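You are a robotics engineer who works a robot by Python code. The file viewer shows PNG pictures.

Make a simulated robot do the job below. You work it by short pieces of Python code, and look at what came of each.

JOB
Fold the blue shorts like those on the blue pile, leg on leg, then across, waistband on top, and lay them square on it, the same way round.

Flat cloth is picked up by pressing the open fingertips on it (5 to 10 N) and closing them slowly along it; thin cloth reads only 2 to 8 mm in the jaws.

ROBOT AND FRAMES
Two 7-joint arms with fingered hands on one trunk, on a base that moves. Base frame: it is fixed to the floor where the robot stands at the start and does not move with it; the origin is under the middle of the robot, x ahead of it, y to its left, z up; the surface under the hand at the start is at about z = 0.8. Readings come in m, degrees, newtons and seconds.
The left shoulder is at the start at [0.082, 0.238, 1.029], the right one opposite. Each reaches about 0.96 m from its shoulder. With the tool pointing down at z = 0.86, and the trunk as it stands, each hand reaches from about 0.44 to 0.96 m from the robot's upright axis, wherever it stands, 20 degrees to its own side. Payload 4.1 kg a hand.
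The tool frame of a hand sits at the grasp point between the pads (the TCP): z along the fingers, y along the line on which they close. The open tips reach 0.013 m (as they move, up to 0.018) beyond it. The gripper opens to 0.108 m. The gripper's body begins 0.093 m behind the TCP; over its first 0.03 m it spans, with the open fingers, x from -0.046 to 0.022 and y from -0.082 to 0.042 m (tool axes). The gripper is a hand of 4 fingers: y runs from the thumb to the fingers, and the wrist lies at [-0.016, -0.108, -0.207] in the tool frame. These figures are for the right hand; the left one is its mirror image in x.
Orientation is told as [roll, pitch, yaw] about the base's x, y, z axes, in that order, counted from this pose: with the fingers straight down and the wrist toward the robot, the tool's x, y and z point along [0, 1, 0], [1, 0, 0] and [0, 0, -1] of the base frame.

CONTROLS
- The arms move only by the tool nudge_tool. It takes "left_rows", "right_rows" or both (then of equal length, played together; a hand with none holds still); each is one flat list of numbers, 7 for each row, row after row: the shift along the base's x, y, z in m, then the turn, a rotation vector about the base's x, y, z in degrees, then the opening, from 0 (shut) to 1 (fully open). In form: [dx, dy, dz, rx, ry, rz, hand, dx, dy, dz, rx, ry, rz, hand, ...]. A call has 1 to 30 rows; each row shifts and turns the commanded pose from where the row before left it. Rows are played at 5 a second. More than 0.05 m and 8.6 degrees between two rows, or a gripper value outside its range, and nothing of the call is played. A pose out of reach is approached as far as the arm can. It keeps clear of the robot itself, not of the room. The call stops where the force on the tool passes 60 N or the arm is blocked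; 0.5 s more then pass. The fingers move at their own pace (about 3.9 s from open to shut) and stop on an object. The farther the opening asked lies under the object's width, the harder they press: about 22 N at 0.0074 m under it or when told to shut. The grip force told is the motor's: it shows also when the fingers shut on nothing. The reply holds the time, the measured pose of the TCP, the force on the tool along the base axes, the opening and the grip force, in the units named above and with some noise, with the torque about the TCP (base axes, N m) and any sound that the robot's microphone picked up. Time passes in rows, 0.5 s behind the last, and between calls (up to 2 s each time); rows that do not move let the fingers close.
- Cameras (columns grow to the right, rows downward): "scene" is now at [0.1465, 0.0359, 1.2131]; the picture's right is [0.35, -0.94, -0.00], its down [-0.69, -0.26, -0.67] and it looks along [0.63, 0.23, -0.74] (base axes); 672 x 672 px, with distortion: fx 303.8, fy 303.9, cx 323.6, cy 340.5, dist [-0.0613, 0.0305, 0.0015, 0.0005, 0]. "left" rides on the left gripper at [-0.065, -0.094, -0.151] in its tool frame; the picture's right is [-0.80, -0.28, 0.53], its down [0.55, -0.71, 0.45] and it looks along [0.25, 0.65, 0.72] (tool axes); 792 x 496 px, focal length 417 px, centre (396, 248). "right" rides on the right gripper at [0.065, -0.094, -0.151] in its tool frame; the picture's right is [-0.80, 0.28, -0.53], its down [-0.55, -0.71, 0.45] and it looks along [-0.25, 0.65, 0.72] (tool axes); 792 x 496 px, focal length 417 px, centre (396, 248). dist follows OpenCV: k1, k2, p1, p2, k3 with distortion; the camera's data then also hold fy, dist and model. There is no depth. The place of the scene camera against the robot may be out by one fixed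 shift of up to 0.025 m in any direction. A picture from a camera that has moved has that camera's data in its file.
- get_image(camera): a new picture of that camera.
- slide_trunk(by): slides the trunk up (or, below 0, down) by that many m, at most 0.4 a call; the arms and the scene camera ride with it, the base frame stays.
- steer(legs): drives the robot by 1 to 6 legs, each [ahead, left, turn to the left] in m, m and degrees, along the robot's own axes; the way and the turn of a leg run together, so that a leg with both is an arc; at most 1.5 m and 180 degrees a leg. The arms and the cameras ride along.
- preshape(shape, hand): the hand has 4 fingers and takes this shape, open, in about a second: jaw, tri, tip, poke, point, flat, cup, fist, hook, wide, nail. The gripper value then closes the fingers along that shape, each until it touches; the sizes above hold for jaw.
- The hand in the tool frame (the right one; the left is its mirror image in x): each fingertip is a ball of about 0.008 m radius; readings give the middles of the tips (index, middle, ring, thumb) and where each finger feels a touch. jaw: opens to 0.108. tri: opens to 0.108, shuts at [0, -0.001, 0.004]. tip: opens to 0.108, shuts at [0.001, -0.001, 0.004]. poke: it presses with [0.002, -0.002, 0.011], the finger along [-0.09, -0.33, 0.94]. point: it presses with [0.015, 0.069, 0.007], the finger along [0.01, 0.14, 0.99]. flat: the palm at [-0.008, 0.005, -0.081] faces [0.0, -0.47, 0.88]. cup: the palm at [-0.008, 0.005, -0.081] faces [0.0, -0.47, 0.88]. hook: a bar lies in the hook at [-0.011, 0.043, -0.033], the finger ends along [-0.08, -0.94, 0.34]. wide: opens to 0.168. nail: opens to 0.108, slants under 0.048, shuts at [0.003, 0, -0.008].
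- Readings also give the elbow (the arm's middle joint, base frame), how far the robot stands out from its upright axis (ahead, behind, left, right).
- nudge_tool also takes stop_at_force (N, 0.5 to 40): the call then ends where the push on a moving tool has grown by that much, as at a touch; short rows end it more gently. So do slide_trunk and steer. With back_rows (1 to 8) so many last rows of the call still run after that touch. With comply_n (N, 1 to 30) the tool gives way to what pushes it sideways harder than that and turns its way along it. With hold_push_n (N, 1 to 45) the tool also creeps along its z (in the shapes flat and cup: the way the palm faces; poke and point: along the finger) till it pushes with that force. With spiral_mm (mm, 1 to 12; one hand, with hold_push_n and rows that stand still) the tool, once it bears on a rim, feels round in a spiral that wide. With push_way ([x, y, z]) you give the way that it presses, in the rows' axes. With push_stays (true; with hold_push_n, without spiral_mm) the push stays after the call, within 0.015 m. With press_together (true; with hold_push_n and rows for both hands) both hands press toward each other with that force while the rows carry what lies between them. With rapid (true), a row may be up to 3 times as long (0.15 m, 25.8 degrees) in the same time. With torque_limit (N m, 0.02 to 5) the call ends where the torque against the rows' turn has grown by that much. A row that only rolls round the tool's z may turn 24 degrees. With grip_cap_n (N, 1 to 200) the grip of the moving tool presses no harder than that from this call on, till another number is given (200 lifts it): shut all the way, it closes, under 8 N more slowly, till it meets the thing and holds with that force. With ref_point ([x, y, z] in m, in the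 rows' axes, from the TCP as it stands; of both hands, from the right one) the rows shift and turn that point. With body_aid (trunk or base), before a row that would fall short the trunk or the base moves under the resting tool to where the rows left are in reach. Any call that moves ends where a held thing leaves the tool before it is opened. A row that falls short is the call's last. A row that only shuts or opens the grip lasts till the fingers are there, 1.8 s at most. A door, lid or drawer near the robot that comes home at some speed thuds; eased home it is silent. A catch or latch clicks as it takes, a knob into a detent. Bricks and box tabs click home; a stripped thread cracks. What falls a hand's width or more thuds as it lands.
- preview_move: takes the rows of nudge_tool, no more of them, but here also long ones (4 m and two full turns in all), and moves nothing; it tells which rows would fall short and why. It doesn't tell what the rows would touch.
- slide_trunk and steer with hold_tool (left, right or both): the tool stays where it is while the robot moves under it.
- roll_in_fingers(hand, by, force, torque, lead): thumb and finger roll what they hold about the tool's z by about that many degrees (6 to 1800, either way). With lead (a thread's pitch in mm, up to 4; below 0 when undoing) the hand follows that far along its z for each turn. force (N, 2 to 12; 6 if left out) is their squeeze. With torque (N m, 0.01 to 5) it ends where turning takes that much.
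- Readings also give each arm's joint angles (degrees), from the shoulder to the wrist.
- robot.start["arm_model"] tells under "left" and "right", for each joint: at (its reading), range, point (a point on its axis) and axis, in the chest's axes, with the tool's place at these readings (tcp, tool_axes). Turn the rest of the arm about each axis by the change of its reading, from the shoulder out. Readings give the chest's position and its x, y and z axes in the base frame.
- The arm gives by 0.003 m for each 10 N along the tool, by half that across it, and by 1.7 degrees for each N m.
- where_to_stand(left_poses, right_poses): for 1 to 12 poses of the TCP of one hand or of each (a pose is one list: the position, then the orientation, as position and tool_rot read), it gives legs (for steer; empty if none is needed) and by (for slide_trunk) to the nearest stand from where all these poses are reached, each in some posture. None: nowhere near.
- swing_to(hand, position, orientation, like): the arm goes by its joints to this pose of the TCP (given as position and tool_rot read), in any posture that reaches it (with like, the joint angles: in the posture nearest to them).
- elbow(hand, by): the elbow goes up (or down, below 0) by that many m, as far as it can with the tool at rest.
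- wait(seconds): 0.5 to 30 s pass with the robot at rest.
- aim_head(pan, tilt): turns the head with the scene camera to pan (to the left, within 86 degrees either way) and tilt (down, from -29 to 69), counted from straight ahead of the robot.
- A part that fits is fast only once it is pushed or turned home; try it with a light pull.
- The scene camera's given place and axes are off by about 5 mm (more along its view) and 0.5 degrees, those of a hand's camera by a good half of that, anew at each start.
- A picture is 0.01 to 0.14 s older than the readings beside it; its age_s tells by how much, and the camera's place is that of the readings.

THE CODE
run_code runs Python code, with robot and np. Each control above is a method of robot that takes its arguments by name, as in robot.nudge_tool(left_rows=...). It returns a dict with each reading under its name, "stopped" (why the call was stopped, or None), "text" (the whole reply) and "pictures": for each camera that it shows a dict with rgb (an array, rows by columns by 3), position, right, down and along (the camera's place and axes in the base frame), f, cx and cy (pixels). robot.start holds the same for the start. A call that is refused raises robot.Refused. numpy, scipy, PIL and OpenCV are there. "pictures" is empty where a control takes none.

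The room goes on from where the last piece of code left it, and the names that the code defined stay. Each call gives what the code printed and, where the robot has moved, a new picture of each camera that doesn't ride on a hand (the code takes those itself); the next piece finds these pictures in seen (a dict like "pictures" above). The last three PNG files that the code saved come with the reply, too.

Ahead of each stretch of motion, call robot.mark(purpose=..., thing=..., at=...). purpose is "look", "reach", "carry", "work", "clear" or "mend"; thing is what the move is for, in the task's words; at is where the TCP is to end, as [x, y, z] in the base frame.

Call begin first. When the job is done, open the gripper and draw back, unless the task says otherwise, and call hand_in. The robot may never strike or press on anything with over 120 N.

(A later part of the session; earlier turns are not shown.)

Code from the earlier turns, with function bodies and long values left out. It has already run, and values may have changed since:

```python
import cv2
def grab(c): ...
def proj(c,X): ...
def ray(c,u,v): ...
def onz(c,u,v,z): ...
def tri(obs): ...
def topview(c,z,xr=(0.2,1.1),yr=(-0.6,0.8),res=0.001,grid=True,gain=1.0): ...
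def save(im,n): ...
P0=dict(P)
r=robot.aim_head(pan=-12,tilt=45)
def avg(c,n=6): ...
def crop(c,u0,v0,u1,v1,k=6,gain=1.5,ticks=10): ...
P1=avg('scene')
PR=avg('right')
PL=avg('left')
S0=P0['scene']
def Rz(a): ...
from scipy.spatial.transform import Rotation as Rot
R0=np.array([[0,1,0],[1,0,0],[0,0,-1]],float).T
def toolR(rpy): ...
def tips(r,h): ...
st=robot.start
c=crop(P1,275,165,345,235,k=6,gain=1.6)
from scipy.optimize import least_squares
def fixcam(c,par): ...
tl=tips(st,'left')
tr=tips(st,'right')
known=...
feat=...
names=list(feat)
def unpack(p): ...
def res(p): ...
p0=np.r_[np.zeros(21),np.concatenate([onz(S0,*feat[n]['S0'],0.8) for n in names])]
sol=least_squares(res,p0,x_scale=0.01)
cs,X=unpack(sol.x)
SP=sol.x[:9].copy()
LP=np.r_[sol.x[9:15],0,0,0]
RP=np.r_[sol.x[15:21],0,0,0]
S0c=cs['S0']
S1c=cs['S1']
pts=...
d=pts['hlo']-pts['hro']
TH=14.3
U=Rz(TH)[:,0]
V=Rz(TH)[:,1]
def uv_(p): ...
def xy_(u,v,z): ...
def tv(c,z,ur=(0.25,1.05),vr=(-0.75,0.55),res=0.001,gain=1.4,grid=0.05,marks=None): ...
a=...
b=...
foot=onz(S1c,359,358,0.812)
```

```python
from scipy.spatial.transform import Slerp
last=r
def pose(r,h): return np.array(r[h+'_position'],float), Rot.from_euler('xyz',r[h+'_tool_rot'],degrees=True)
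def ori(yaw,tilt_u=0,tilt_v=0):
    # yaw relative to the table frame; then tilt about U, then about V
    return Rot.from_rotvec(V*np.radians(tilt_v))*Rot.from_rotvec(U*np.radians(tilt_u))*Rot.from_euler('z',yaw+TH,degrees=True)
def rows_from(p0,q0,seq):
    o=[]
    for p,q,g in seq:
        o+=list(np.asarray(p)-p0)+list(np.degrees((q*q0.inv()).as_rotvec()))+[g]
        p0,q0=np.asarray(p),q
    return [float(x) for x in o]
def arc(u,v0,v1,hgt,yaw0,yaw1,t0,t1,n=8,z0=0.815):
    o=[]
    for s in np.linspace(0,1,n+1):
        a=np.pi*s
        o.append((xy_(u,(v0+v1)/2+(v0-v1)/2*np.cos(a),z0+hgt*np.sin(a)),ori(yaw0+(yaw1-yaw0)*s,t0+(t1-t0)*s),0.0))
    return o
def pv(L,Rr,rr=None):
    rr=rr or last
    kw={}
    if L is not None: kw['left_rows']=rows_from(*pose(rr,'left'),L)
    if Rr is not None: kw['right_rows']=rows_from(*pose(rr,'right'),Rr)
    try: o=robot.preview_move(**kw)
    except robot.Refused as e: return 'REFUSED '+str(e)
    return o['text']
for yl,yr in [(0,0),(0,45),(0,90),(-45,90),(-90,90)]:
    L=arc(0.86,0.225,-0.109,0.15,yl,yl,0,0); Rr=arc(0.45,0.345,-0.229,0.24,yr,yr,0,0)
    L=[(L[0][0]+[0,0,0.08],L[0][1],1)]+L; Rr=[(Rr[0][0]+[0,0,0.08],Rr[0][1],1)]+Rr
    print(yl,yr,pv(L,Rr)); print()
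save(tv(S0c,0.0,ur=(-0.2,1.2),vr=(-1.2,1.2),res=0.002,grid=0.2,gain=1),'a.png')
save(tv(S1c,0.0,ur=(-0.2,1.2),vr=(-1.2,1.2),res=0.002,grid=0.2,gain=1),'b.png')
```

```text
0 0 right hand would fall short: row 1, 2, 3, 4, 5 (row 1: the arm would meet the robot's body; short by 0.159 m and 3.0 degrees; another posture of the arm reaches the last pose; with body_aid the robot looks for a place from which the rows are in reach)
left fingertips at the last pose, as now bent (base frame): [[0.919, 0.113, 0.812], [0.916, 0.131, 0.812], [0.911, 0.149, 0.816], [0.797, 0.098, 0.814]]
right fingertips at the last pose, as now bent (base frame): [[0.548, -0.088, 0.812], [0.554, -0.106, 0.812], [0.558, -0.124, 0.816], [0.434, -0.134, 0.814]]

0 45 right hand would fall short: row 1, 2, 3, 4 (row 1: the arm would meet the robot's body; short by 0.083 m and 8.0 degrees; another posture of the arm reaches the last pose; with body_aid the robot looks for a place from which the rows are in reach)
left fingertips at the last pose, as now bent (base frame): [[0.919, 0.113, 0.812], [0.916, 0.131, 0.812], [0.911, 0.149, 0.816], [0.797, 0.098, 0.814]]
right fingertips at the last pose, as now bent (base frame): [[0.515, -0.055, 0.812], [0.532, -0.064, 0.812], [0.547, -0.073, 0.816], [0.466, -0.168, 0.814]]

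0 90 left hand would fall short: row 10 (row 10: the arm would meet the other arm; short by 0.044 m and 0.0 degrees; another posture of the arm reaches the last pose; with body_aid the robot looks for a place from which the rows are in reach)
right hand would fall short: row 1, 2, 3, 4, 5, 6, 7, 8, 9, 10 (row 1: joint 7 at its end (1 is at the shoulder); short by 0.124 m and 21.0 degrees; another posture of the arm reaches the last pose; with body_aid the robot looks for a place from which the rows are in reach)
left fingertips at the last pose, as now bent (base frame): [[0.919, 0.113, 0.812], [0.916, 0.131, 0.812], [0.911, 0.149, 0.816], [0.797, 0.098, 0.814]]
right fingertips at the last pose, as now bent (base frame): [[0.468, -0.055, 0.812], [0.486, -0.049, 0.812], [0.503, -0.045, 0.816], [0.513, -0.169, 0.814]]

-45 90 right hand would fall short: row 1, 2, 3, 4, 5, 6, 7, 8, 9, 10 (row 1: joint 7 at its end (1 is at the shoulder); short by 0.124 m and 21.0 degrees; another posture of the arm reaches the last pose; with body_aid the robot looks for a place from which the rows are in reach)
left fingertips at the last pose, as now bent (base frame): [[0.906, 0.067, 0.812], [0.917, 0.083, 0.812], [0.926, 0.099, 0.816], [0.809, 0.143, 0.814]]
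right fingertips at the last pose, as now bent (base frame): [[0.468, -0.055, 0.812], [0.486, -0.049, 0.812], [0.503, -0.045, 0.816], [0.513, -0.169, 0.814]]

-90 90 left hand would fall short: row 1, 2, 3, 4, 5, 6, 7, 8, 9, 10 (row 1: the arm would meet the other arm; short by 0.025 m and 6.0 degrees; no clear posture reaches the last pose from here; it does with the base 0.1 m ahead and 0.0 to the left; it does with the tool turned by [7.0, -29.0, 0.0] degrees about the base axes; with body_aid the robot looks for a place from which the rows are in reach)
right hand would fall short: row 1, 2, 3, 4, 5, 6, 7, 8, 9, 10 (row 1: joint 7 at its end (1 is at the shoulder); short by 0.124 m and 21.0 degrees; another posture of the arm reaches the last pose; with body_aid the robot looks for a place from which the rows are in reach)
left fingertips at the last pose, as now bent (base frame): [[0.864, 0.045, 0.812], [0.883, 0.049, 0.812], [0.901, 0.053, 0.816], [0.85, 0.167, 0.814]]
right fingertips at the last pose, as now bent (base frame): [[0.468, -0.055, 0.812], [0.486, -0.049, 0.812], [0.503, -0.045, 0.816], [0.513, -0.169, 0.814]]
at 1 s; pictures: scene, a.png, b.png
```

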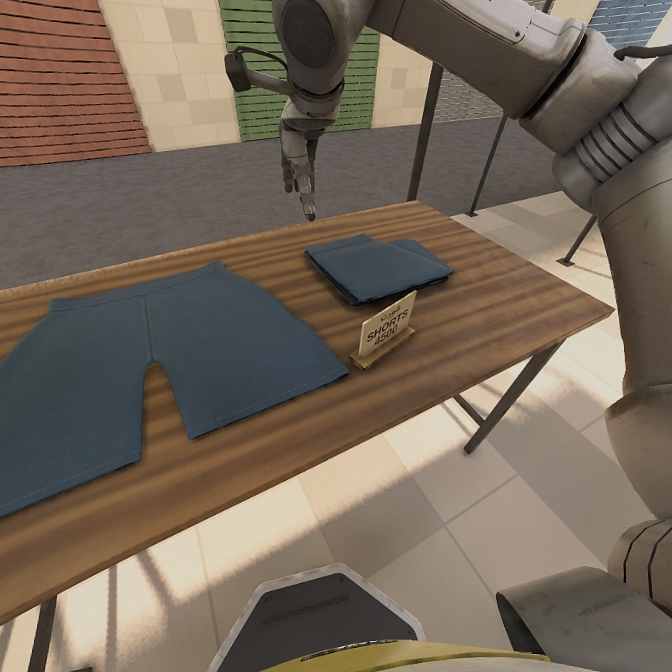

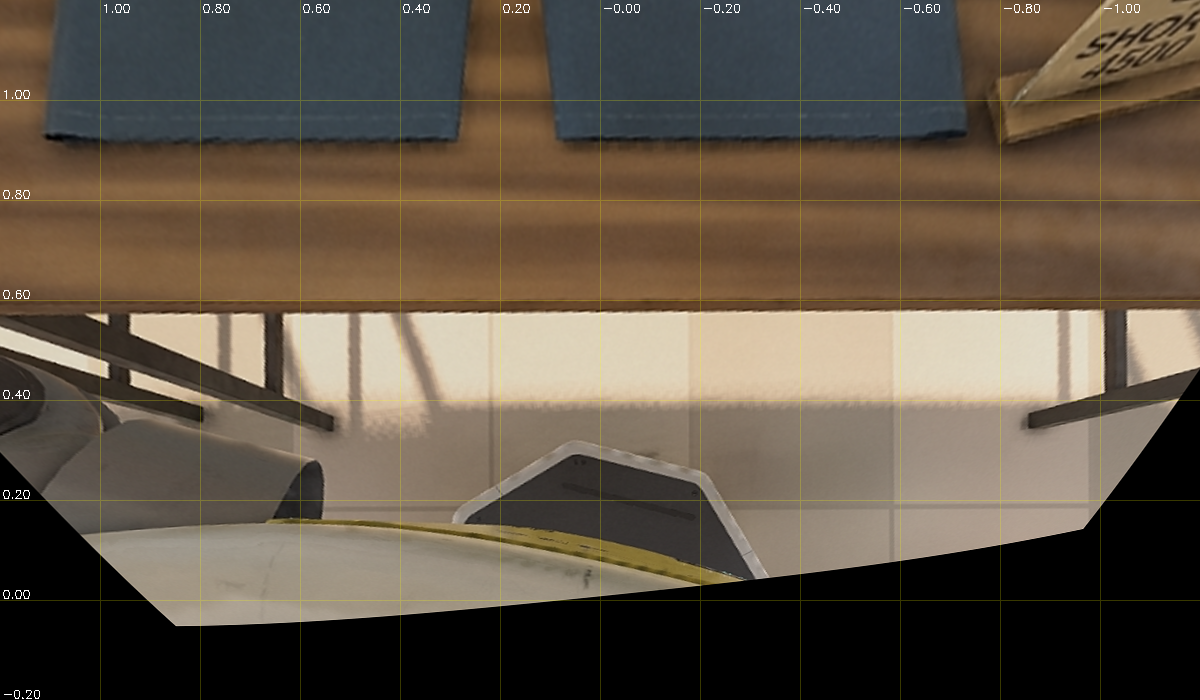

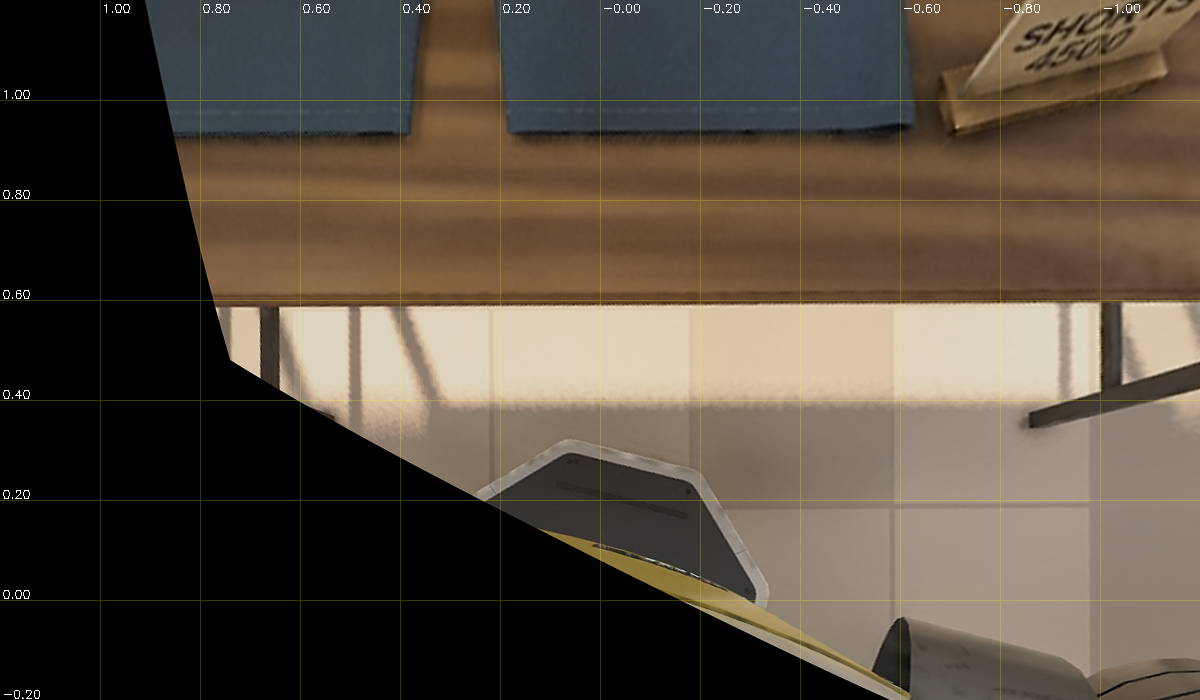

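```python
def virt(seq,bu,bv,hd,dz,rr=None):
    rr=rr or last
    x0,y0,h0=rr['robot x, y, heading']
    b=xy_(bu,bv,0); dR=Rot.from_euler('z',h0-(hd+TH),degrees=True)
    return [(dR.apply(p-b)+np.array([x0,y0,-dz]),dR*q,g) for p,q,g in seq]
def short(t):
    return ' | '.join(l[:230] for l in t.split('\n') if 'fingertips' not in l)
import time
t=time.time()
for (bu,bv,hd,dz) in [(0,0,0,0),(0,0,15,0),(0,-0.1,15,0),(0,-0.1,30,0),(0,-0.2,30,0),(0,-0.1,15,0.15),(0,-0.1,30,0.15),(0,-0.2,30,0.15)]:
  for yl,yr in [(0,0),(-45,20),(-90,20)]:
    L=arc(0.45,0.355,-0.235,0.25,yl,yl,0,0); Rr=arc(0.86,0.23,-0.114,0.15,yr,yr,0,0)
    L=[(L[0][0]+[0,0,0.08],L[0][1],1)]+L; Rr=[(Rr[0][0]+[0,0,0.08],Rr[0][1],1)]+Rr
    print((bu,bv,hd,dz),yl,yr,short(pv(virt(L,bu,bv,hd,dz),virt(Rr,bu,bv,hd,dz))))
print(time.time()-t)
```

```text
(0, 0, 0, 0) 0 0 left hand would fall short: row 1, 2, 3, 4, 5, 6, 7, 8, 9, 10 (row 1: joint 4 at its end (1 is at the shoulder); short by 0.041 m and 0.0 degrees; another posture of the arm reaches the last pose; with body_aid the robot looks for | right hand would fall short: row 1, 2, 3, 4, 5, 6 (row 1: joint 4 at its end (1 is at the shoulder); short by 0.097 m and 0.0 degrees; another posture of the arm reaches the last pose; with body_aid the robot looks for a place fro
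(0, 0, 0, 0) -45 20 right hand would fall short: row 1, 2, 3, 4, 5, 6, 7, 8, 9, 10 (row 1: joint 4 at its end (1 is at the shoulder); short by 0.089 m and 4.0 degrees; another posture of the arm reaches the last pose; with body_aid the robot looks fo
(0, 0, 0, 0) -90 20 left hand would fall short: row 8, 9 (row 8: the arm would meet the other arm; short by 0.049 m and 0.0 degrees; another posture of the arm reaches the last pose; with body_aid the robot looks for a place from which the rows are i | right hand would fall short: row 1, 2, 3, 4, 5, 6, 7, 8, 9, 10 (row 1: joint 4 at its end (1 is at the shoulder); short by 0.089 m and 5.0 degrees; another posture of the arm reaches the last pose; with body_aid the robot looks fo
(0, 0, 15, 0) 0 0 left hand would fall short: row 9, 10 (row 9: the arm would meet the other arm; short by 0.022 m and 0.0 degrees; no clear posture reaches the last pose from here; it does with the base -0.1 m ahead and 0.0 to the left; it does wi | right hand would fall short: row 1, 2, 3 (row 1: joint 4 at its end (1 is at the shoulder); short by 0.016 m and 1.0 degrees; another posture of the arm reaches the last pose; with body_aid the robot looks for a place from which t
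(0, 0, 15, 0) -45 20 right hand would fall short: row 1, 2 (row 1: joint 4, 7 at its end (1 is at the shoulder); short by 0.007 m and 0.0 degrees; another posture of the arm reaches the last pose; with body_aid the robot looks for a place from which t
(0, 0, 15, 0) -90 20 left hand would fall short: row 9, 10 (row 9: the arm would meet the other arm; short by 0.06 m and 0.0 degrees; another posture of the arm reaches the last pose; with body_aid the robot looks for a place from which the rows are i | right hand would fall short: row 1, 2 (row 1: the arm is stretched; short by 0.007 m and 0.0 degrees; another posture of the arm reaches the last pose; with body_aid the robot looks for a place from which the rows are in reach)
(0, -0.1, 15, 0) 0 0 left hand would fall short: row 10 (row 10: the arm would meet the other arm; short by 0.083 m and 0.0 degrees; another posture of the arm reaches the last pose; with body_aid the robot looks for a place from which the rows are in | right hand would fall short: row 1, 2, 3, 4, 5, 6 (row 1: joint 4 at its end (1 is at the shoulder); short by 0.085 m and 4.0 degrees; another posture of the arm reaches the last pose; with body_aid the robot looks for a place fro
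(0, -0.1, 15, 0) -45 20 right hand would fall short: row 1, 2, 3, 4, 5 (row 1: joint 4 at its end (1 is at the shoulder); short by 0.074 m and 1.0 degrees; another posture of the arm reaches the last pose; with body_aid the robot looks for a place from w
(0, -0.1, 15, 0) -90 20 right hand would fall short: row 1, 2, 3, 4, 5 (row 1: joint 4 at its end (1 is at the shoulder); short by 0.074 m and 1.0 degrees; another posture of the arm reaches the last pose; with body_aid the robot looks for a place from w
(0, -0.1, 30, 0) 0 0 left hand would fall short: row 9, 10 (row 9: the arm would meet the other arm; short by 0.01 m and 0.0 degrees; no clear posture reaches the last pose from here; it does with the base -0.1 m ahead and 0.0 to the left; it does wit | right hand would fall short: row 1, 2, 3 (row 1: joint 5 at its end (1 is at the shoulder); short by 0.01 m and 1.0 degrees; another posture of the arm reaches the last pose; with body_aid the robot looks for a place from which th
(0, -0.1, 30, 0) -45 20 every row is in reach
(0, -0.1, 30, 0) -90 20 every row is in reach
(0, -0.2, 30, 0) 0 0 right hand would fall short: row 1, 2, 3, 4, 5 (row 1: joint 4 at its end (1 is at the shoulder); short by 0.084 m and 7.0 degrees; another posture of the arm reaches the last pose; with body_aid the robot looks for a place from w
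(0, -0.2, 30, 0) -45 20 right hand would fall short: row 1, 2, 3, 4, 5 (row 1: joint 4 at its end (1 is at the shoulder); short by 0.072 m and 2.0 degrees; another posture of the arm reaches the last pose; with body_aid the robot looks for a place from w
(0, -0.2, 30, 0) -90 20 right hand would fall short: row 1, 2, 3, 4, 5 (row 1: joint 4 at its end (1 is at the shoulder); short by 0.072 m and 2.0 degrees; another posture of the arm reaches the last pose; with body_aid the robot looks for a place from w
(0, -0.1, 15, 0.15) 0 0 left hand would fall short: row 5, 6, 8 (row 5: joint 3, 4 at its end (1 is at the shoulder); short by 0.037 m and 0.0 degrees; another posture of the arm reaches the last pose; with body_aid the robot looks for a place from which | right hand would fall short: row 1, 2, 3, 4, 5 (row 1: joint 4 at its end (1 is at the shoulder); short by 0.098 m and 4.0 degrees; another posture of the arm reaches the last pose; with body_aid the robot looks for a place from w
(0, -0.1, 15, 0.15) -45 20 right hand would fall short: row 1, 2, 3, 4, 5 (row 1: joint 4 at its end (1 is at the shoulder); short by 0.086 m and 1.0 degrees; another posture of the arm reaches the last pose; with body_aid the robot looks for a place from w
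(0, -0.1, 15, 0.15) -90 20 right hand would fall short: row 1, 2, 3, 4, 5 (row 1: joint 4 at its end (1 is at the shoulder); short by 0.086 m and 1.0 degrees; another posture of the arm reaches the last pose; with body_aid the robot looks for a place from w
(0, -0.1, 30, 0.15) 0 0 left hand would fall short: row 10 (row 10: the arm would meet the robot's body; short by 0.061 m and 0.0 degrees; no clear posture reaches the last pose from here; it does with the base -0.1 m ahead and 0.0 to the left; it does w | right hand would fall short: row 1, 2, 3 (row 1: joint 4 at its end (1 is at the shoulder); short by 0.018 m and 1.0 degrees; another posture of the arm reaches the last pose; with body_aid the robot looks for a place from which t
(0, -0.1, 30, 0.15) -45 20 right hand would fall short: row 2, 3 (row 2: joint 4 at its end (1 is at the shoulder); short by 0.08 m and 0.0 degrees; another posture of the arm reaches the last pose; with body_aid the robot looks for a place from which the r
(0, -0.1, 30, 0.15) -90 20 right hand would fall short: row 2, 3 (row 2: joint 4 at its end (1 is at the shoulder); short by 0.08 m and 0.0 degrees; another posture of the arm reaches the last pose; with body_aid the robot looks for a place from which the r
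(0, -0.2, 30, 0.15) 0 0 right hand would fall short: row 1, 2, 3, 4, 5 (row 1: the arm is stretched; short by 0.097 m and 6.0 degrees; another posture of the arm reaches the last pose; with body_aid the robot looks for a place from which the rows are in 
(0, -0.2, 30, 0.15) -45 20 right hand would fall short: row 1, 2, 3, 4, 5 (row 1: joint 4 at its end (1 is at the shoulder); short by 0.085 m and 2.0 degrees; another posture of the arm reaches the last pose; with body_aid the robot looks for a place from w
(0, -0.2, 30, 0.15) -90 20 right hand would fall short: row 1, 2, 3, 4, 5 (row 1: the arm is stretched; short by 0.083 m and 1.0 degrees; another posture of the arm reaches the last pose; with body_aid the robot looks for a place from which the rows are in 
12.4977445602417
at 1 s; pictures: scene
```

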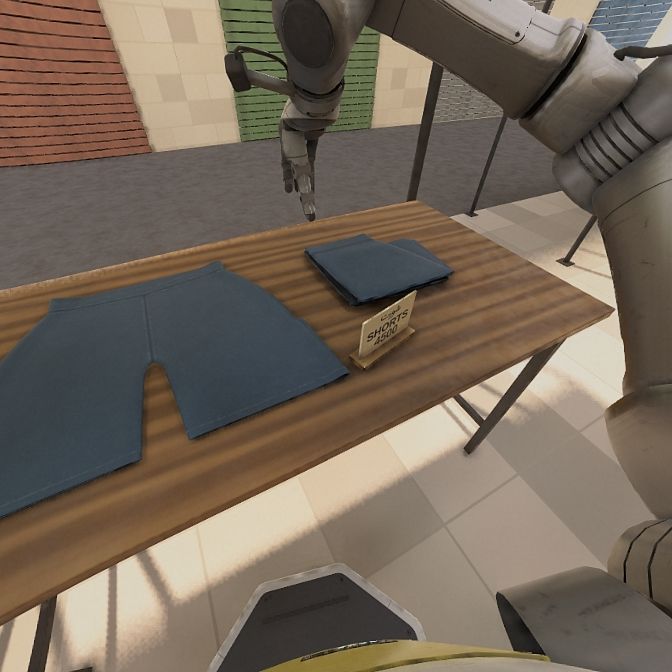

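```python
VA=0.058
def foldpath(u,v0,v1,hgt,yaw0,yaw1,t1,n=8,z0=0.815,z1=0.825,u1=None):
    o=[]
    if u1 is None: u1=u
    for s in np.linspace(0,1,n+1):
        a=np.pi*s
        o.append((xy_(u+(u1-u)*s,(v0+v1)/2+(v0-v1)/2*np.cos(a),z0+(z1-z0)*s+hgt*np.sin(a)),ori(yaw0+(yaw1-yaw0)*s,t1*s),0.0))
    return o
for (bu,bv,hd,dz) in [(0,0,22,0),(0,0,30,0),(0,-0.05,25,0),(0,-0.05,30,0),(0,-0.05,36,0),(0,-0.1,36,0),(0,-0.05,30,0.08)]:
  for yl,yl1,yr,yr1,tl_,tr_ in [(-45,-45,45,45,0,0),(-45,-70,45,45,20,35),(-45,-90,35,35,20,45)]:
    L=foldpath(0.455,0.335,-0.215,0.21,yl,yl1,tl_); Rr=foldpath(0.85,0.215,-0.09,0.12,yr,yr1,tr_)
    L=[(L[0][0]+[0,0,0.08],L[0][1],1)]+L; Rr=[(Rr[0][0]+[0,0,0.08],Rr[0][1],1)]+Rr
    print((bu,bv,hd,dz),yl,yl1,yr,tr_,' | '.join(l[:150] for l in pv(virt(L,bu,bv,hd,dz),virt(Rr,bu,bv,hd,dz)).split('\n') if 'fingertips' not in l))
```

```text
(0, 0, 22, 0) -45 -45 45 0 left hand would fall short: row 8, 9, 10 (row 8: the arm would meet the other arm; short by 0.036 m and 0.0 degrees; another posture of the arm reache | right hand would fall short: row 1, 2, 3, 4, 5, 6, 7, 8, 9, 10 (row 1: joint 7 at its end (1 is at the shoulder); short by 0.039 m and 4.0 degrees; an
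(0, 0, 22, 0) -45 -70 45 35 left hand would fall short: row 8, 9, 10 (row 8: the arm would meet the other arm; short by 0.037 m and 1.0 degrees; no clear posture reaches the last | right hand would fall short: row 1, 2, 3, 4, 5, 6, 7, 8, 9, 10 (row 1: joint 7 at its end (1 is at the shoulder); short by 0.039 m and 4.0 degrees; an
(0, 0, 22, 0) -45 -90 35 45 left hand would fall short: row 9, 10 (row 9: the arm would meet the other arm; short by 0.027 m and 2.0 degrees; no clear posture reaches the last po | right hand would fall short: row 6, 7, 8, 9, 10 (row 6: joint 7 at its end (1 is at the shoulder); short by 0.019 m and 2.0 degrees; another posture o
(0, 0, 30, 0) -45 -45 45 0 left hand would fall short: row 8, 9, 10 (row 8: the arm would meet the other arm; short by 0.033 m and 0.0 degrees; no clear posture reaches the last | right hand would fall short: row 1, 2, 3, 4, 5, 6, 7, 8, 9, 10 (row 1: joint 7 at its end (1 is at the shoulder); short by 0.02 m and 2.0 degrees; ano
(0, 0, 30, 0) -45 -70 45 35 left hand would fall short: row 8, 9, 10 (row 8: the arm would meet the other arm; short by 0.044 m and 2.0 degrees; no clear posture reaches the last | right hand would fall short: row 1, 2, 3, 4, 5, 6, 7, 8, 9, 10 (row 1: joint 7 at its end (1 is at the shoulder); short by 0.02 m and 2.0 degrees; ano
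(0, 0, 30, 0) -45 -90 35 45 left hand would fall short: row 8, 9, 10 (row 8: the arm would meet the robot's body; short by 0.014 m and 1.0 degrees; no clear posture reaches the l | right hand would fall short: row 7, 8, 9, 10 (row 7: joint 7 at its end (1 is at the shoulder); short by 0.049 m and 5.0 degrees; another posture of t
(0, -0.05, 25, 0) -45 -45 45 0 left hand would fall short: row 9 (row 9: the arm would meet the other arm; short by 0.059 m and 0.0 degrees; another posture of the arm reaches the l | right hand would fall short: row 1, 2, 3, 4, 5, 6, 7, 8, 9, 10 (row 1: joint 7 at its end (1 is at the shoulder); short by 0.039 m and 3.0 degrees; an
(0, -0.05, 25, 0) -45 -70 45 35 left hand would fall short: row 9, 10 (row 9: the arm would meet the other arm; short by 0.08 m and 4.0 degrees; no clear posture reaches the last pos | right hand would fall short: row 1, 2, 3, 4, 5, 6, 7, 8, 9, 10 (row 1: joint 7 at its end (1 is at the shoulder); short by 0.039 m and 3.0 degrees; an
(0, -0.05, 25, 0) -45 -90 35 45 left hand would fall short: row 10 (row 10: the arm would meet the robot's body; short by 0.051 m and 4.0 degrees; no clear posture reaches the last p | right hand would fall short: row 7, 8, 9, 10 (row 7: joint 7 at its end (1 is at the shoulder); short by 0.023 m and 2.0 degrees; another posture of t
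(0, -0.05, 30, 0) -45 -45 45 0 left hand would fall short: row 9, 10 (row 9: the arm would meet the other arm; short by 0.008 m and 0.0 degrees; another posture of the arm reaches t | right hand would fall short: row 1, 2, 3, 4, 5, 6, 7, 8, 9, 10 (row 1: joint 7 at its end (1 is at the shoulder); short by 0.026 m and 1.0 degrees; an
(0, -0.05, 30, 0) -45 -70 45 35 left hand would fall short: row 9, 10 (row 9: the arm would meet the other arm; short by 0.081 m and 4.0 degrees; no clear posture reaches the last po | right hand would fall short: row 1, 2, 3, 4, 5, 6, 7, 8, 9, 10 (row 1: joint 7 at its end (1 is at the shoulder); short by 0.026 m and 1.0 degrees; an
(0, -0.05, 30, 0) -45 -90 35 45 left hand would fall short: row 9, 10 (row 9: the arm would meet the robot's body; short by 0.036 m and 2.0 degrees; no clear posture reaches the last | right hand would fall short: row 7, 8, 9, 10 (row 7: joint 7 at its end (1 is at the shoulder); short by 0.01 m and 1.0 degrees; another posture of th
(0, -0.05, 36, 0) -45 -45 45 0 left hand would fall short: row 9, 10 (row 9: the arm would meet the other arm; short by 0.053 m and 0.0 degrees; no clear posture reaches the last po | right hand would fall short: row 1, 2, 3, 4, 5, 6, 7, 8, 9, 10 (row 1: joint 7 at its end (1 is at the shoulder); short by 0.01 m and 1.0 degrees; ano
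(0, -0.05, 36, 0) -45 -70 45 35 left hand would fall short: row 8, 9, 10 (row 8: the arm would meet the other arm; short by 0.003 m and 0.0 degrees; no clear posture reaches the last | right hand would fall short: row 1, 2, 3, 4, 5, 6, 7, 8, 9, 10 (row 1: joint 7 at its end (1 is at the shoulder); short by 0.01 m and 1.0 degrees; ano
(0, -0.05, 36, 0) -45 -90 35 45 left hand would fall short: row 8, 9, 10 (row 8: the arm would meet the robot's body; short by 0.009 m and 1.0 degrees; no clear posture reaches the l | right hand would fall short: row 7, 8, 9, 10 (row 7: joint 7 at its end (1 is at the shoulder); short by 0.004 m and 0.0 degrees; another posture of t
(0, -0.1, 36, 0) -45 -45 45 0 right hand would fall short: row 1, 2, 3, 4, 5, 6, 7, 8, 9, 10 (row 1: joint 7 at its end (1 is at the shoulder); short by 0.018 m and 1.0 degrees; an
(0, -0.1, 36, 0) -45 -70 45 35 left hand would fall short: row 9, 10 (row 9: the arm would meet the robot's body; short by 0.018 m and 1.0 degrees; no clear posture reaches the last | right hand would fall short: row 1, 2, 3, 4, 5, 6, 7, 8, 9, 10 (row 1: joint 7 at its end (1 is at the shoulder); short by 0.018 m and 1.0 degrees; an
(0, -0.1, 36, 0) -45 -90 35 45 left hand would fall short: row 9, 10 (row 9: the arm would meet the robot's body; short by 0.029 m and 2.0 degrees; no clear posture reaches the last | right hand would fall short: row 8, 9, 10 (row 8: joint 7 at its end (1 is at the shoulder); short by 0.023 m and 2.0 degrees; another posture of the 
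(0, -0.05, 30, 0.08) -45 -45 45 0 right hand would fall short: row 1, 2, 3, 4, 5, 6, 7, 8, 9, 10 (row 1: joint 7 at its end (1 is at the shoulder); short by 0.025 m and 1.0 degrees; an
(0, -0.05, 30, 0.08) -45 -70 45 35 left hand would fall short: row 9, 10 (row 9: the arm would meet the robot's body; short by 0.022 m and 1.0 degrees; no clear posture reaches the last | right hand would fall short: row 1, 2, 3, 4, 5, 6, 7, 8, 9, 10 (row 1: joint 7 at its end (1 is at the shoulder); short by 0.025 m and 1.0 degrees; an
(0, -0.05, 30, 0.08) -45 -90 35 45 left hand would fall short: row 9, 10 (row 9: the arm would meet the robot's body; short by 0.027 m and 2.0 degrees; no clear posture reaches the last | right hand would fall short: row 7, 8, 9, 10 (row 7: joint 7 at its end (1 is at the shoulder); short by 0.032 m and 3.0 degrees; another posture of t
at 1 s; pictures: scene
```

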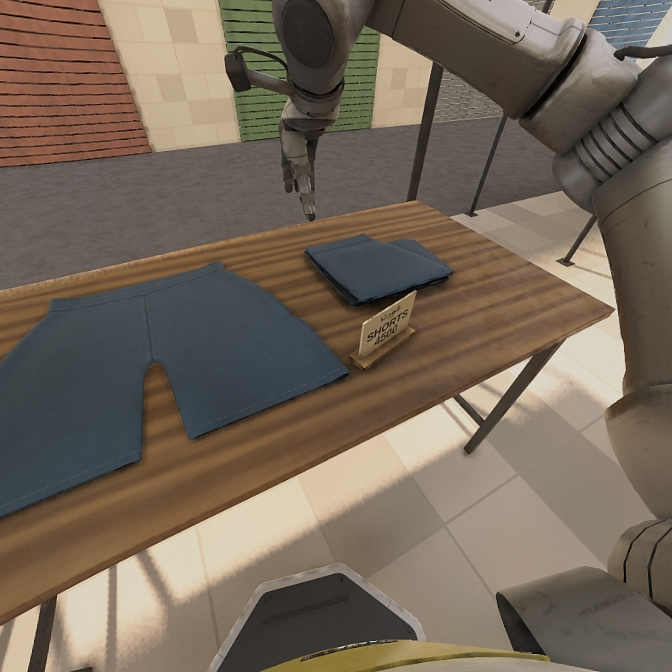

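```python
import re,itertools
def summ(t):
    o=[]
    for l in t.split('\n'):
        if 'fingertips' in l: continue
        m=re.match(r'(\w+) hand would fall short: row ([\d, ]+) \(row \d+: (.*?); short by ([\d.]+) m and ([\d.]+)',l)
        o.append('%s[%s] %s %s'%(m[1][0],m[2].replace(' ',''),m[3][:38],m[4]) if m else l[:60])
    return ' | '.join(o)
for bv,hd,dz in itertools.product([-0.06,-0.11,-0.16],[30,38,46],[0,0.08]):
  for yl,yl1,yr,yr1,tl_,tr_ in [(-45,-45,25,15,0,30),(-45,-60,25,15,15,40)]:
    L=foldpath(0.455,0.335,-0.22,0.21,yl,yl1,tl_,n=12); Rr=foldpath(0.85,0.22,-0.10,0.12,yr,yr1,tr_,n=12)
    L=[(L[0][0]+[0,0,0.08],L[0][1],1)]+L; Rr=[(Rr[0][0]+[0,0,0.08],Rr[0][1],1)]+Rr
    print((bv,hd,dz),tl_,summ(pv(virt(L,0,bv,hd,dz),virt(Rr,0,bv,hd,dz))))
```

```text
(-0.06, 30, 0) 0 every row is in reach
(-0.06, 30, 0) 15 l[13,14] the arm would meet the robot's body 0.026
(-0.06, 30, 0.08) 0 every row is in reach
(-0.06, 30, 0.08) 15 l[13,14] the arm would meet the robot's body 0.019
(-0.06, 38, 0) 0 l[13,14] the arm would meet the robot's body 0.05
(-0.06, 38, 0) 15 l[12,13,14] the arm would meet the robot's body 0.054
(-0.06, 38, 0.08) 0 l[13,14] the arm would meet the robot's body 0.037
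(-0.06, 38, 0.08) 15 l[12,13,14] the arm would meet the robot's body 0.044
(-0.06, 46, 0) 0 l[11,12,13,14] the arm would meet the robot's body 0.014
(-0.06, 46, 0) 15 l[11,12,13,14] the arm would meet the robot's body 0.062
(-0.06, 46, 0.08) 0 l[11,12,13,14] the arm would meet the robot's body 0.004
(-0.06, 46, 0.08) 15 l[11,12,13,14] the arm would meet the robot's body 0.048
(-0.11, 30, 0) 0 every row is in reach
(-0.11, 30, 0) 15 every row is in reach
(-0.11, 30, 0.08) 0 every row is in reach
(-0.11, 30, 0.08) 15 every row is in reach
(-0.11, 38, 0) 0 every row is in reach
(-0.11, 38, 0) 15 l[13,14] the arm would meet the robot's body 0.036
(-0.11, 38, 0.08) 0 every row is in reach
(-0.11, 38, 0.08) 15 l[13,14] the arm would meet the robot's body 0.029
(-0.11, 46, 0) 0 l[13,14] the arm would meet the robot's body 0.057
(-0.11, 46, 0) 15 l[12,13,14] the arm would meet the robot's body 0.064
(-0.11, 46, 0.08) 0 l[13,14] the arm would meet the robot's body 0.046
(-0.11, 46, 0.08) 15 l[12,13,14] the arm would meet the robot's body 0.051
(-0.16, 30, 0) 0 r[1,2,3] joint 4 at its end (1 is at the should 0.024
(-0.16, 30, 0) 15 r[1,2,3] joint 4 at its end (1 is at the should 0.024
(-0.16, 30, 0.08) 0 r[1,2,3] joint 4 at its end (1 is at the should 0.024
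(-0.16, 30, 0.08) 15 r[1,2,3] joint 4 at its end (1 is at the should 0.024
(-0.16, 38, 0) 0 every row is in reach
(-0.16, 38, 0) 15 every row is in reach
(-0.16, 38, 0.08) 0 every row is in reach
(-0.16, 38, 0.08) 15 every row is in reach
(-0.16, 46, 0) 0 every row is in reach
(-0.16, 46, 0) 15 l[13,14] the arm would meet the robot's body 0.048
(-0.16, 46, 0.08) 0 every row is in reach
(-0.16, 46, 0.08) 15 l[13,14] the arm would meet the robot's body 0.038
at 1 s; pictures: scene
```

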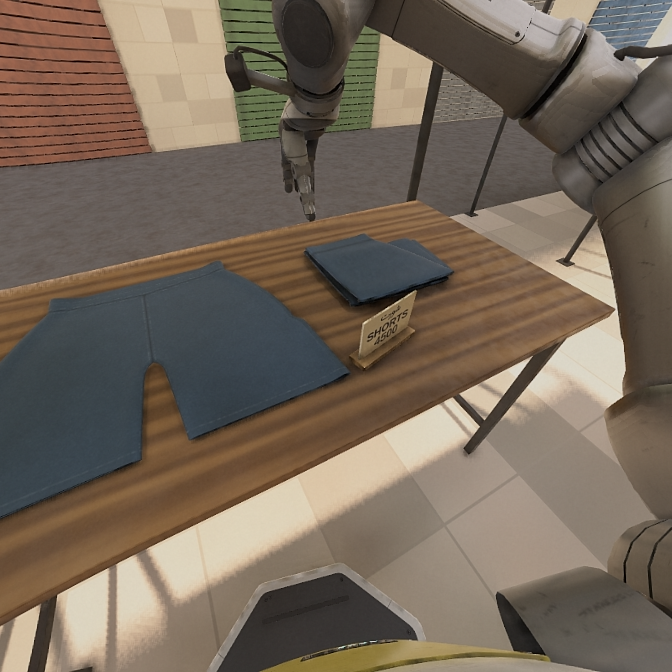

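```python
def leg_to(bu,bv,hd,rr):
    x0,y0,h0=rr['robot x, y, heading']
    d=Rz(-h0)@(xy_(bu,bv,0)-np.array([x0,y0,0])); th=np.radians(hd+TH-h0)
    if abs(th)<1e-4: a=d[:2]
    else: a=np.linalg.solve(np.array([[np.sin(th),-(1-np.cos(th))],[1-np.cos(th),np.sin(th)]])/th,d[:2])
    return [float(a[0]),float(a[1]),float(np.degrees(th))]
def show(r):
    print('t',r['time_s'],'stopped',r['stopped'])
    for h in ['left','right']:
        p,q=pose(r,h)
        print(h,'uvz',uv_(p).round(4),'rot',r[h+'_tool_rot'],'F',r[h+'_wrist_force'],'open',r[h+'_opening'],'grip',r[h+'_finger_force'],'j',r[h+'_joint angles'])
    b=r['robot x, y, heading']; print('base',uv_(np.array([b[0],b[1],0])).round(4),round(b[2]-TH,1),'chest',r['chest position'])
    for l in r['text'].split('\n'):
        if not any(l.startswith(k) for k in ['time_s','left_position','right_position','left_tool','right_tool','left_wrist_force','right_wrist_force','left_torque','right_torque','left_opening','right_opening','left_finger_force','right_finger_force','left_shape','right_shape','left_joint','right_joint','left_elbow','right_elbow','trunk','robot x','stands','chest','head','left_fingertips','right_fingertips']): print('  >',l)
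lg=leg_to(0,-0.115,33,last); print(lg)
robot.mark(purpose="reach",thing="blue shorts, left leg's outer corners",at=[float(x) for x in xy_(0.455,0.335,0.82)])
last=robot.steer(legs=[lg]); show(last)
S2=fixcam(avg('scene',4),SP)
save(tv(S2,0.804),'a.png')
```

```text
[-0.01815837254102883, -0.11688959120689574, 47.3]
t 4.0 stopped None
left uvz [0.1815 0.5337 1.0763] rot [-0.1, 0.1, 47.6] F [-0.7, -1.1, 1.6] open 0.1076 grip 0.1 j [32.2, 101.0, 3.4, 122.3, 95.0, -83.8, 41.8]
right uvz [0.5962 0.1583 1.0461] rot [-0.1, 0.1, 47.6] F [0.6, 1.4, -0.7] open 0.1079 grip 0.0 j [96.4, 52.6, -57.0, 90.1, -106.4, 92.3, -123.8]
base [-0.0018 -0.1197  0.    ] 33.4 chest [0.032, -0.1097, 1.0251]
at 4 s; pictures: scene, a.png
```

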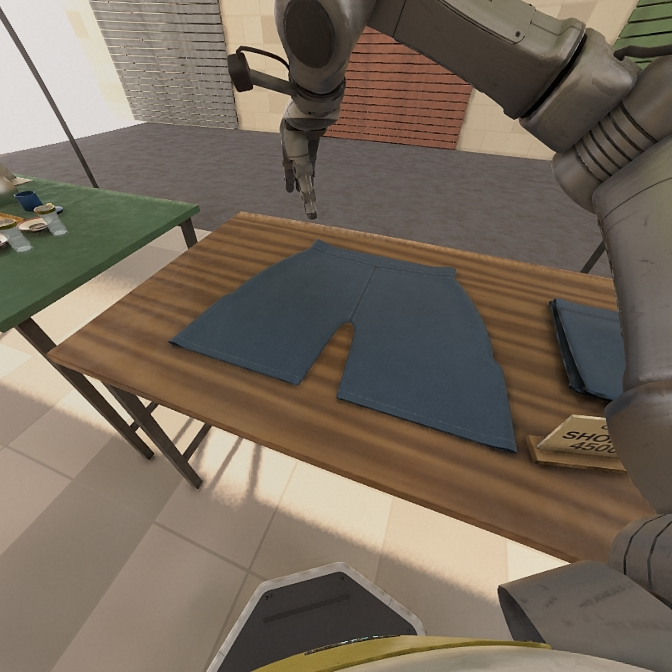

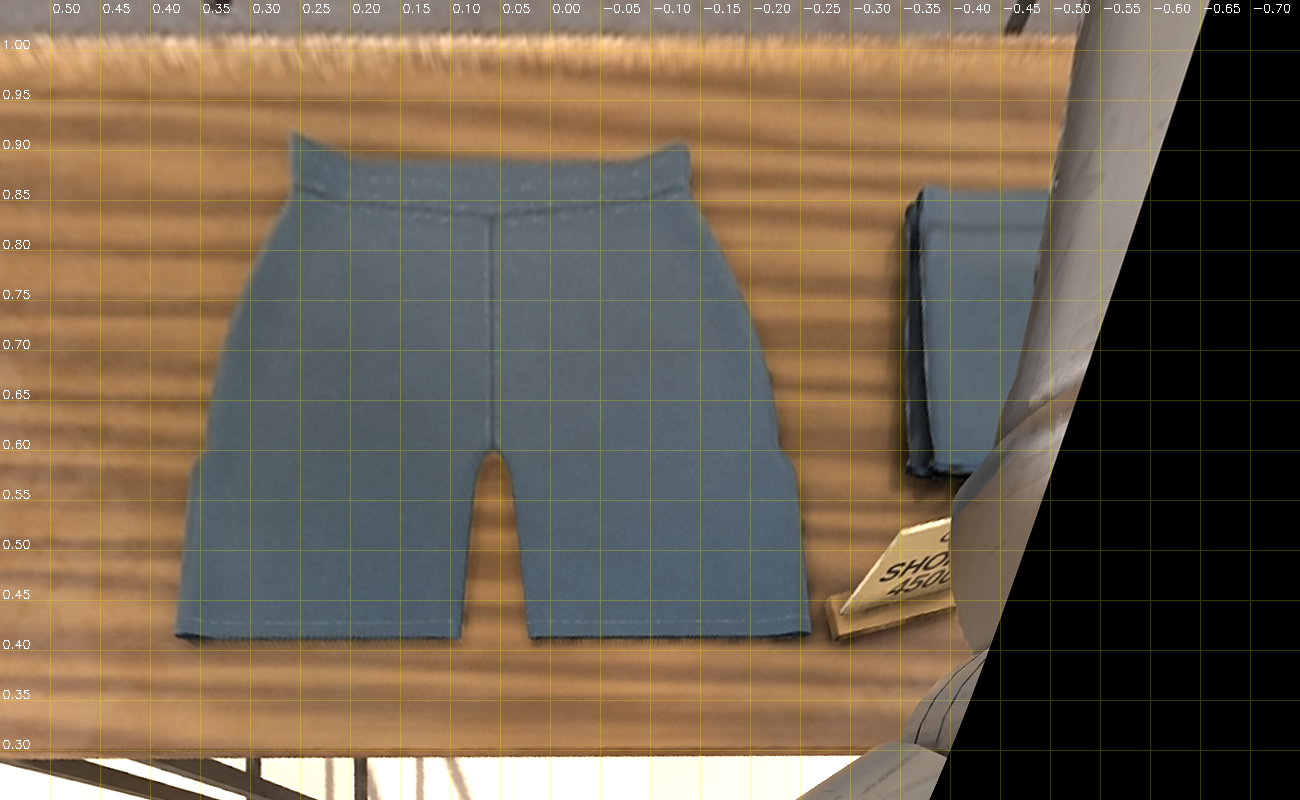

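```python
from scipy.interpolate import PchipInterpolator, CubicSpline
def spline(p0,q0,g0,way,n,ease=True,ts=None):
    ps=np.array([p0]+[w[0] for w in way]); qs=Rot.concatenate([q0]+[w[1] for w in way]); gs=np.array([g0]+[w[2] for w in way])
    if ts is None:
        d=np.r_[0,np.cumsum(np.linalg.norm(np.diff(ps,axis=0),axis=1)+1e-4)]; ts=d/d[-1]
    s=np.arange(1,n+1)/n
    if ease: s=0.45*s+0.55*(s*s*(3-2*s))
    s=np.clip(s,0,1)
    P=PchipInterpolator(ts,ps)(s); Q=Slerp(ts,qs)(s); G=np.interp(s,ts,gs)
    return [(P[i],Q[i],float(np.clip(G[i],0,1))) for i in range(n)]
def chk(rows):
    a=np.array(rows).reshape(-1,7); return len(a),np.linalg.norm(a[:,:3],axis=1).max().round(4),np.linalg.norm(a[:,3:6],axis=1).max().round(2)
def go(L=None,Rr=None,preview=True,force=False,**kw):
    global last
    k={}
    if L is not None: k['left_rows']=rows_from(*pose(last,'left'),L)
    if Rr is not None: k['right_rows']=rows_from(*pose(last,'right'),Rr)
    print({a:chk(b) for a,b in k.items()})
    if preview:
        t=robot.preview_move(**k)['text']; print('preview:',summ(t))
        if 'every row is in reach' not in t and not force: print(t); return None
    last=robot.nudge_tool(**k,**kw); show(last); return last
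G0=0.042/0.108
Bq=ori(-45); Aq=ori(20)
Bp=xy_(0.450,0.338,0.86); Ap=xy_(0.849,0.219,0.86)
n=14
L=spline(*pose(last,'left'),1.0,[(xy_(0.40,0.39,0.95),ori(-32),G0),(Bp,Bq,G0)],n)
Rr=spline(*pose(last,'right'),1.0,[(xy_(0.80,0.21,0.94),ori(22),G0),(Ap,Aq,G0)],n)
L2=L+foldpath(0.46,0.328,-0.22,0.21,-45,-55,10,n=12); R2=Rr+foldpath(0.835,0.214,-0.10,0.12,20,15,40,n=12)
print(summ(pv(L2,R2)))
print(chk(rows_from(*pose(last,'left'),L)),chk(rows_from(*pose(last,'right'),Rr)))
```

```text
every row is in reach
(14, np.float64(0.0362), np.float64(8.27)) (14, np.float64(0.0294), np.float64(1.43))
at 4 s; pictures: scene
```

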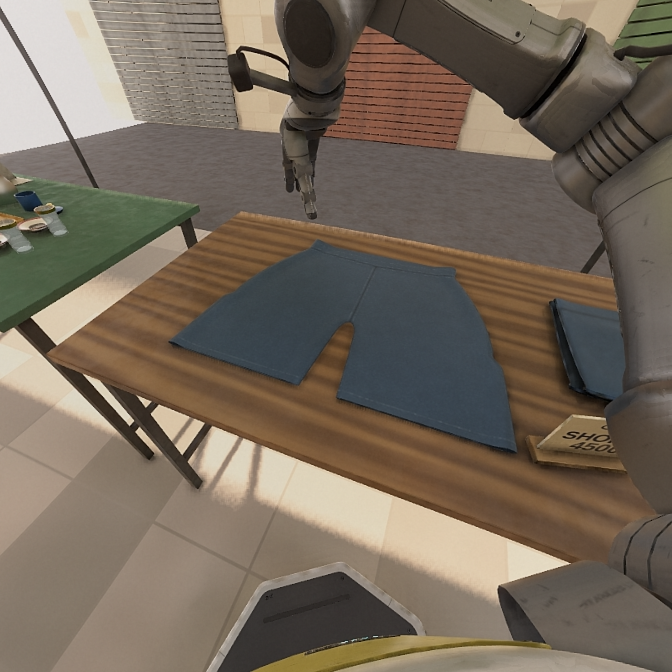

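```python
robot.mark(purpose="reach",thing="blue shorts, left leg's hem corner and waist corner",at=[float(x) for x in xy_(0.450,0.338,0.815)])
n=15
Bp=xy_(0.450,0.338,0.85); Ap=xy_(0.849,0.219,0.85)
L=spline(*pose(last,'left'),1.0,[(xy_(0.40,0.39,0.94),ori(-32),G0),(Bp,Bq,G0)],n)
Rr=spline(*pose(last,'right'),1.0,[(xy_(0.80,0.21,0.93),ori(22),G0),(Ap,Aq,G0)],n)
go(L,Rr)
def cams3(n=3):
    return fixcam(avg('scene',n),SP),fixcam(avg('left',n),LP),fixcam(avg('right',n),RP)
def draw(c,P3,gain=1.3,col=(255,0,0)):
    im=np.clip(c['rgb'].astype(float)*gain,0,255).astype(np.uint8)
    for p in P3:
        uv,z=proj(c,p)
        if z>0 and np.abs(uv).max()<3000: cv2.circle(im,(int(round(uv[0])),int(round(uv[1]))),3,col,1)
    return im
S,CL,CR=cams3()
tl=tips(last,'left'); tr=tips(last,'right')
print(uv_(tl).round(4),uv_(tr).round(4),last['left_fingertips'])
dn=lambda t:[np.r_[p[:2],0.804] for p in t]
save(np.vstack([draw(CL,list(tl)+dn(tl)),draw(CR,list(tr)+dn(tr))]),'a.png')
a=tv(CL,0.804,ur=(0.35,0.6),vr=(0.2,0.45),res=0.0004,marks=[[p] for p in uv_(tl)],grid=0.02)
b=tv(CR,0.808,ur=(0.72,0.97),vr=(0.1,0.35),res=0.0004,marks=[[p] for p in uv_(tr)],grid=0.02)
save(np.hstack([a[:620],b[:620]]),'b.png')
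```

```text
{'left_rows': (15, np.float64(0.0343), np.float64(7.71)), 'right_rows': (15, np.float64(0.0279), np.float64(1.34))}
preview: every row is in reach
t 8.0 stopped None
left uvz [0.4492 0.3362 0.8499] rot [0.0, 0.0, -30.9] F [-0.9, 0.0, -0.2] open 0.0431 grip 0.1 j [56.0, 48.5, -33.7, 109.0, 89.6, -80.7, -16.0]
right uvz [0.8486 0.2176 0.8503] rot [0.0, -0.2, 34.4] F [0.7, 0.5, -1.7] open 0.0414 grip 0.0 j [86.2, 31.9, -63.4, 32.8, -117.3, 63.6, -145.7]
base [-0.0019 -0.1195  0.    ] 33.4 chest [0.0337, -0.1089, 1.0251]
  > left joints allow a turn about the tool's z of: [160.0, -170.0]
  > right joints allow a turn about the tool's z of: [30.0, -10.0]
[[0.4639 0.3094 0.8459]
 [0.4765 0.3229 0.8467]
 [0.4886 0.3345 0.8498]
 [0.4297 0.358  0.8472]] [[0.8729 0.2353 0.8464]
 [0.8784 0.2182 0.8458]
 [0.8864 0.2027 0.8512]
 [0.8219 0.2053 0.8473]] [[-0.0084, 0.0293, 0.004], [0.01, 0.0286, 0.0032], [0.0268, 0.0289, 0.0001], [0.0015, -0.0293, 0.0027]]
at 8 s; pictures: scene, a.png, b.png
```

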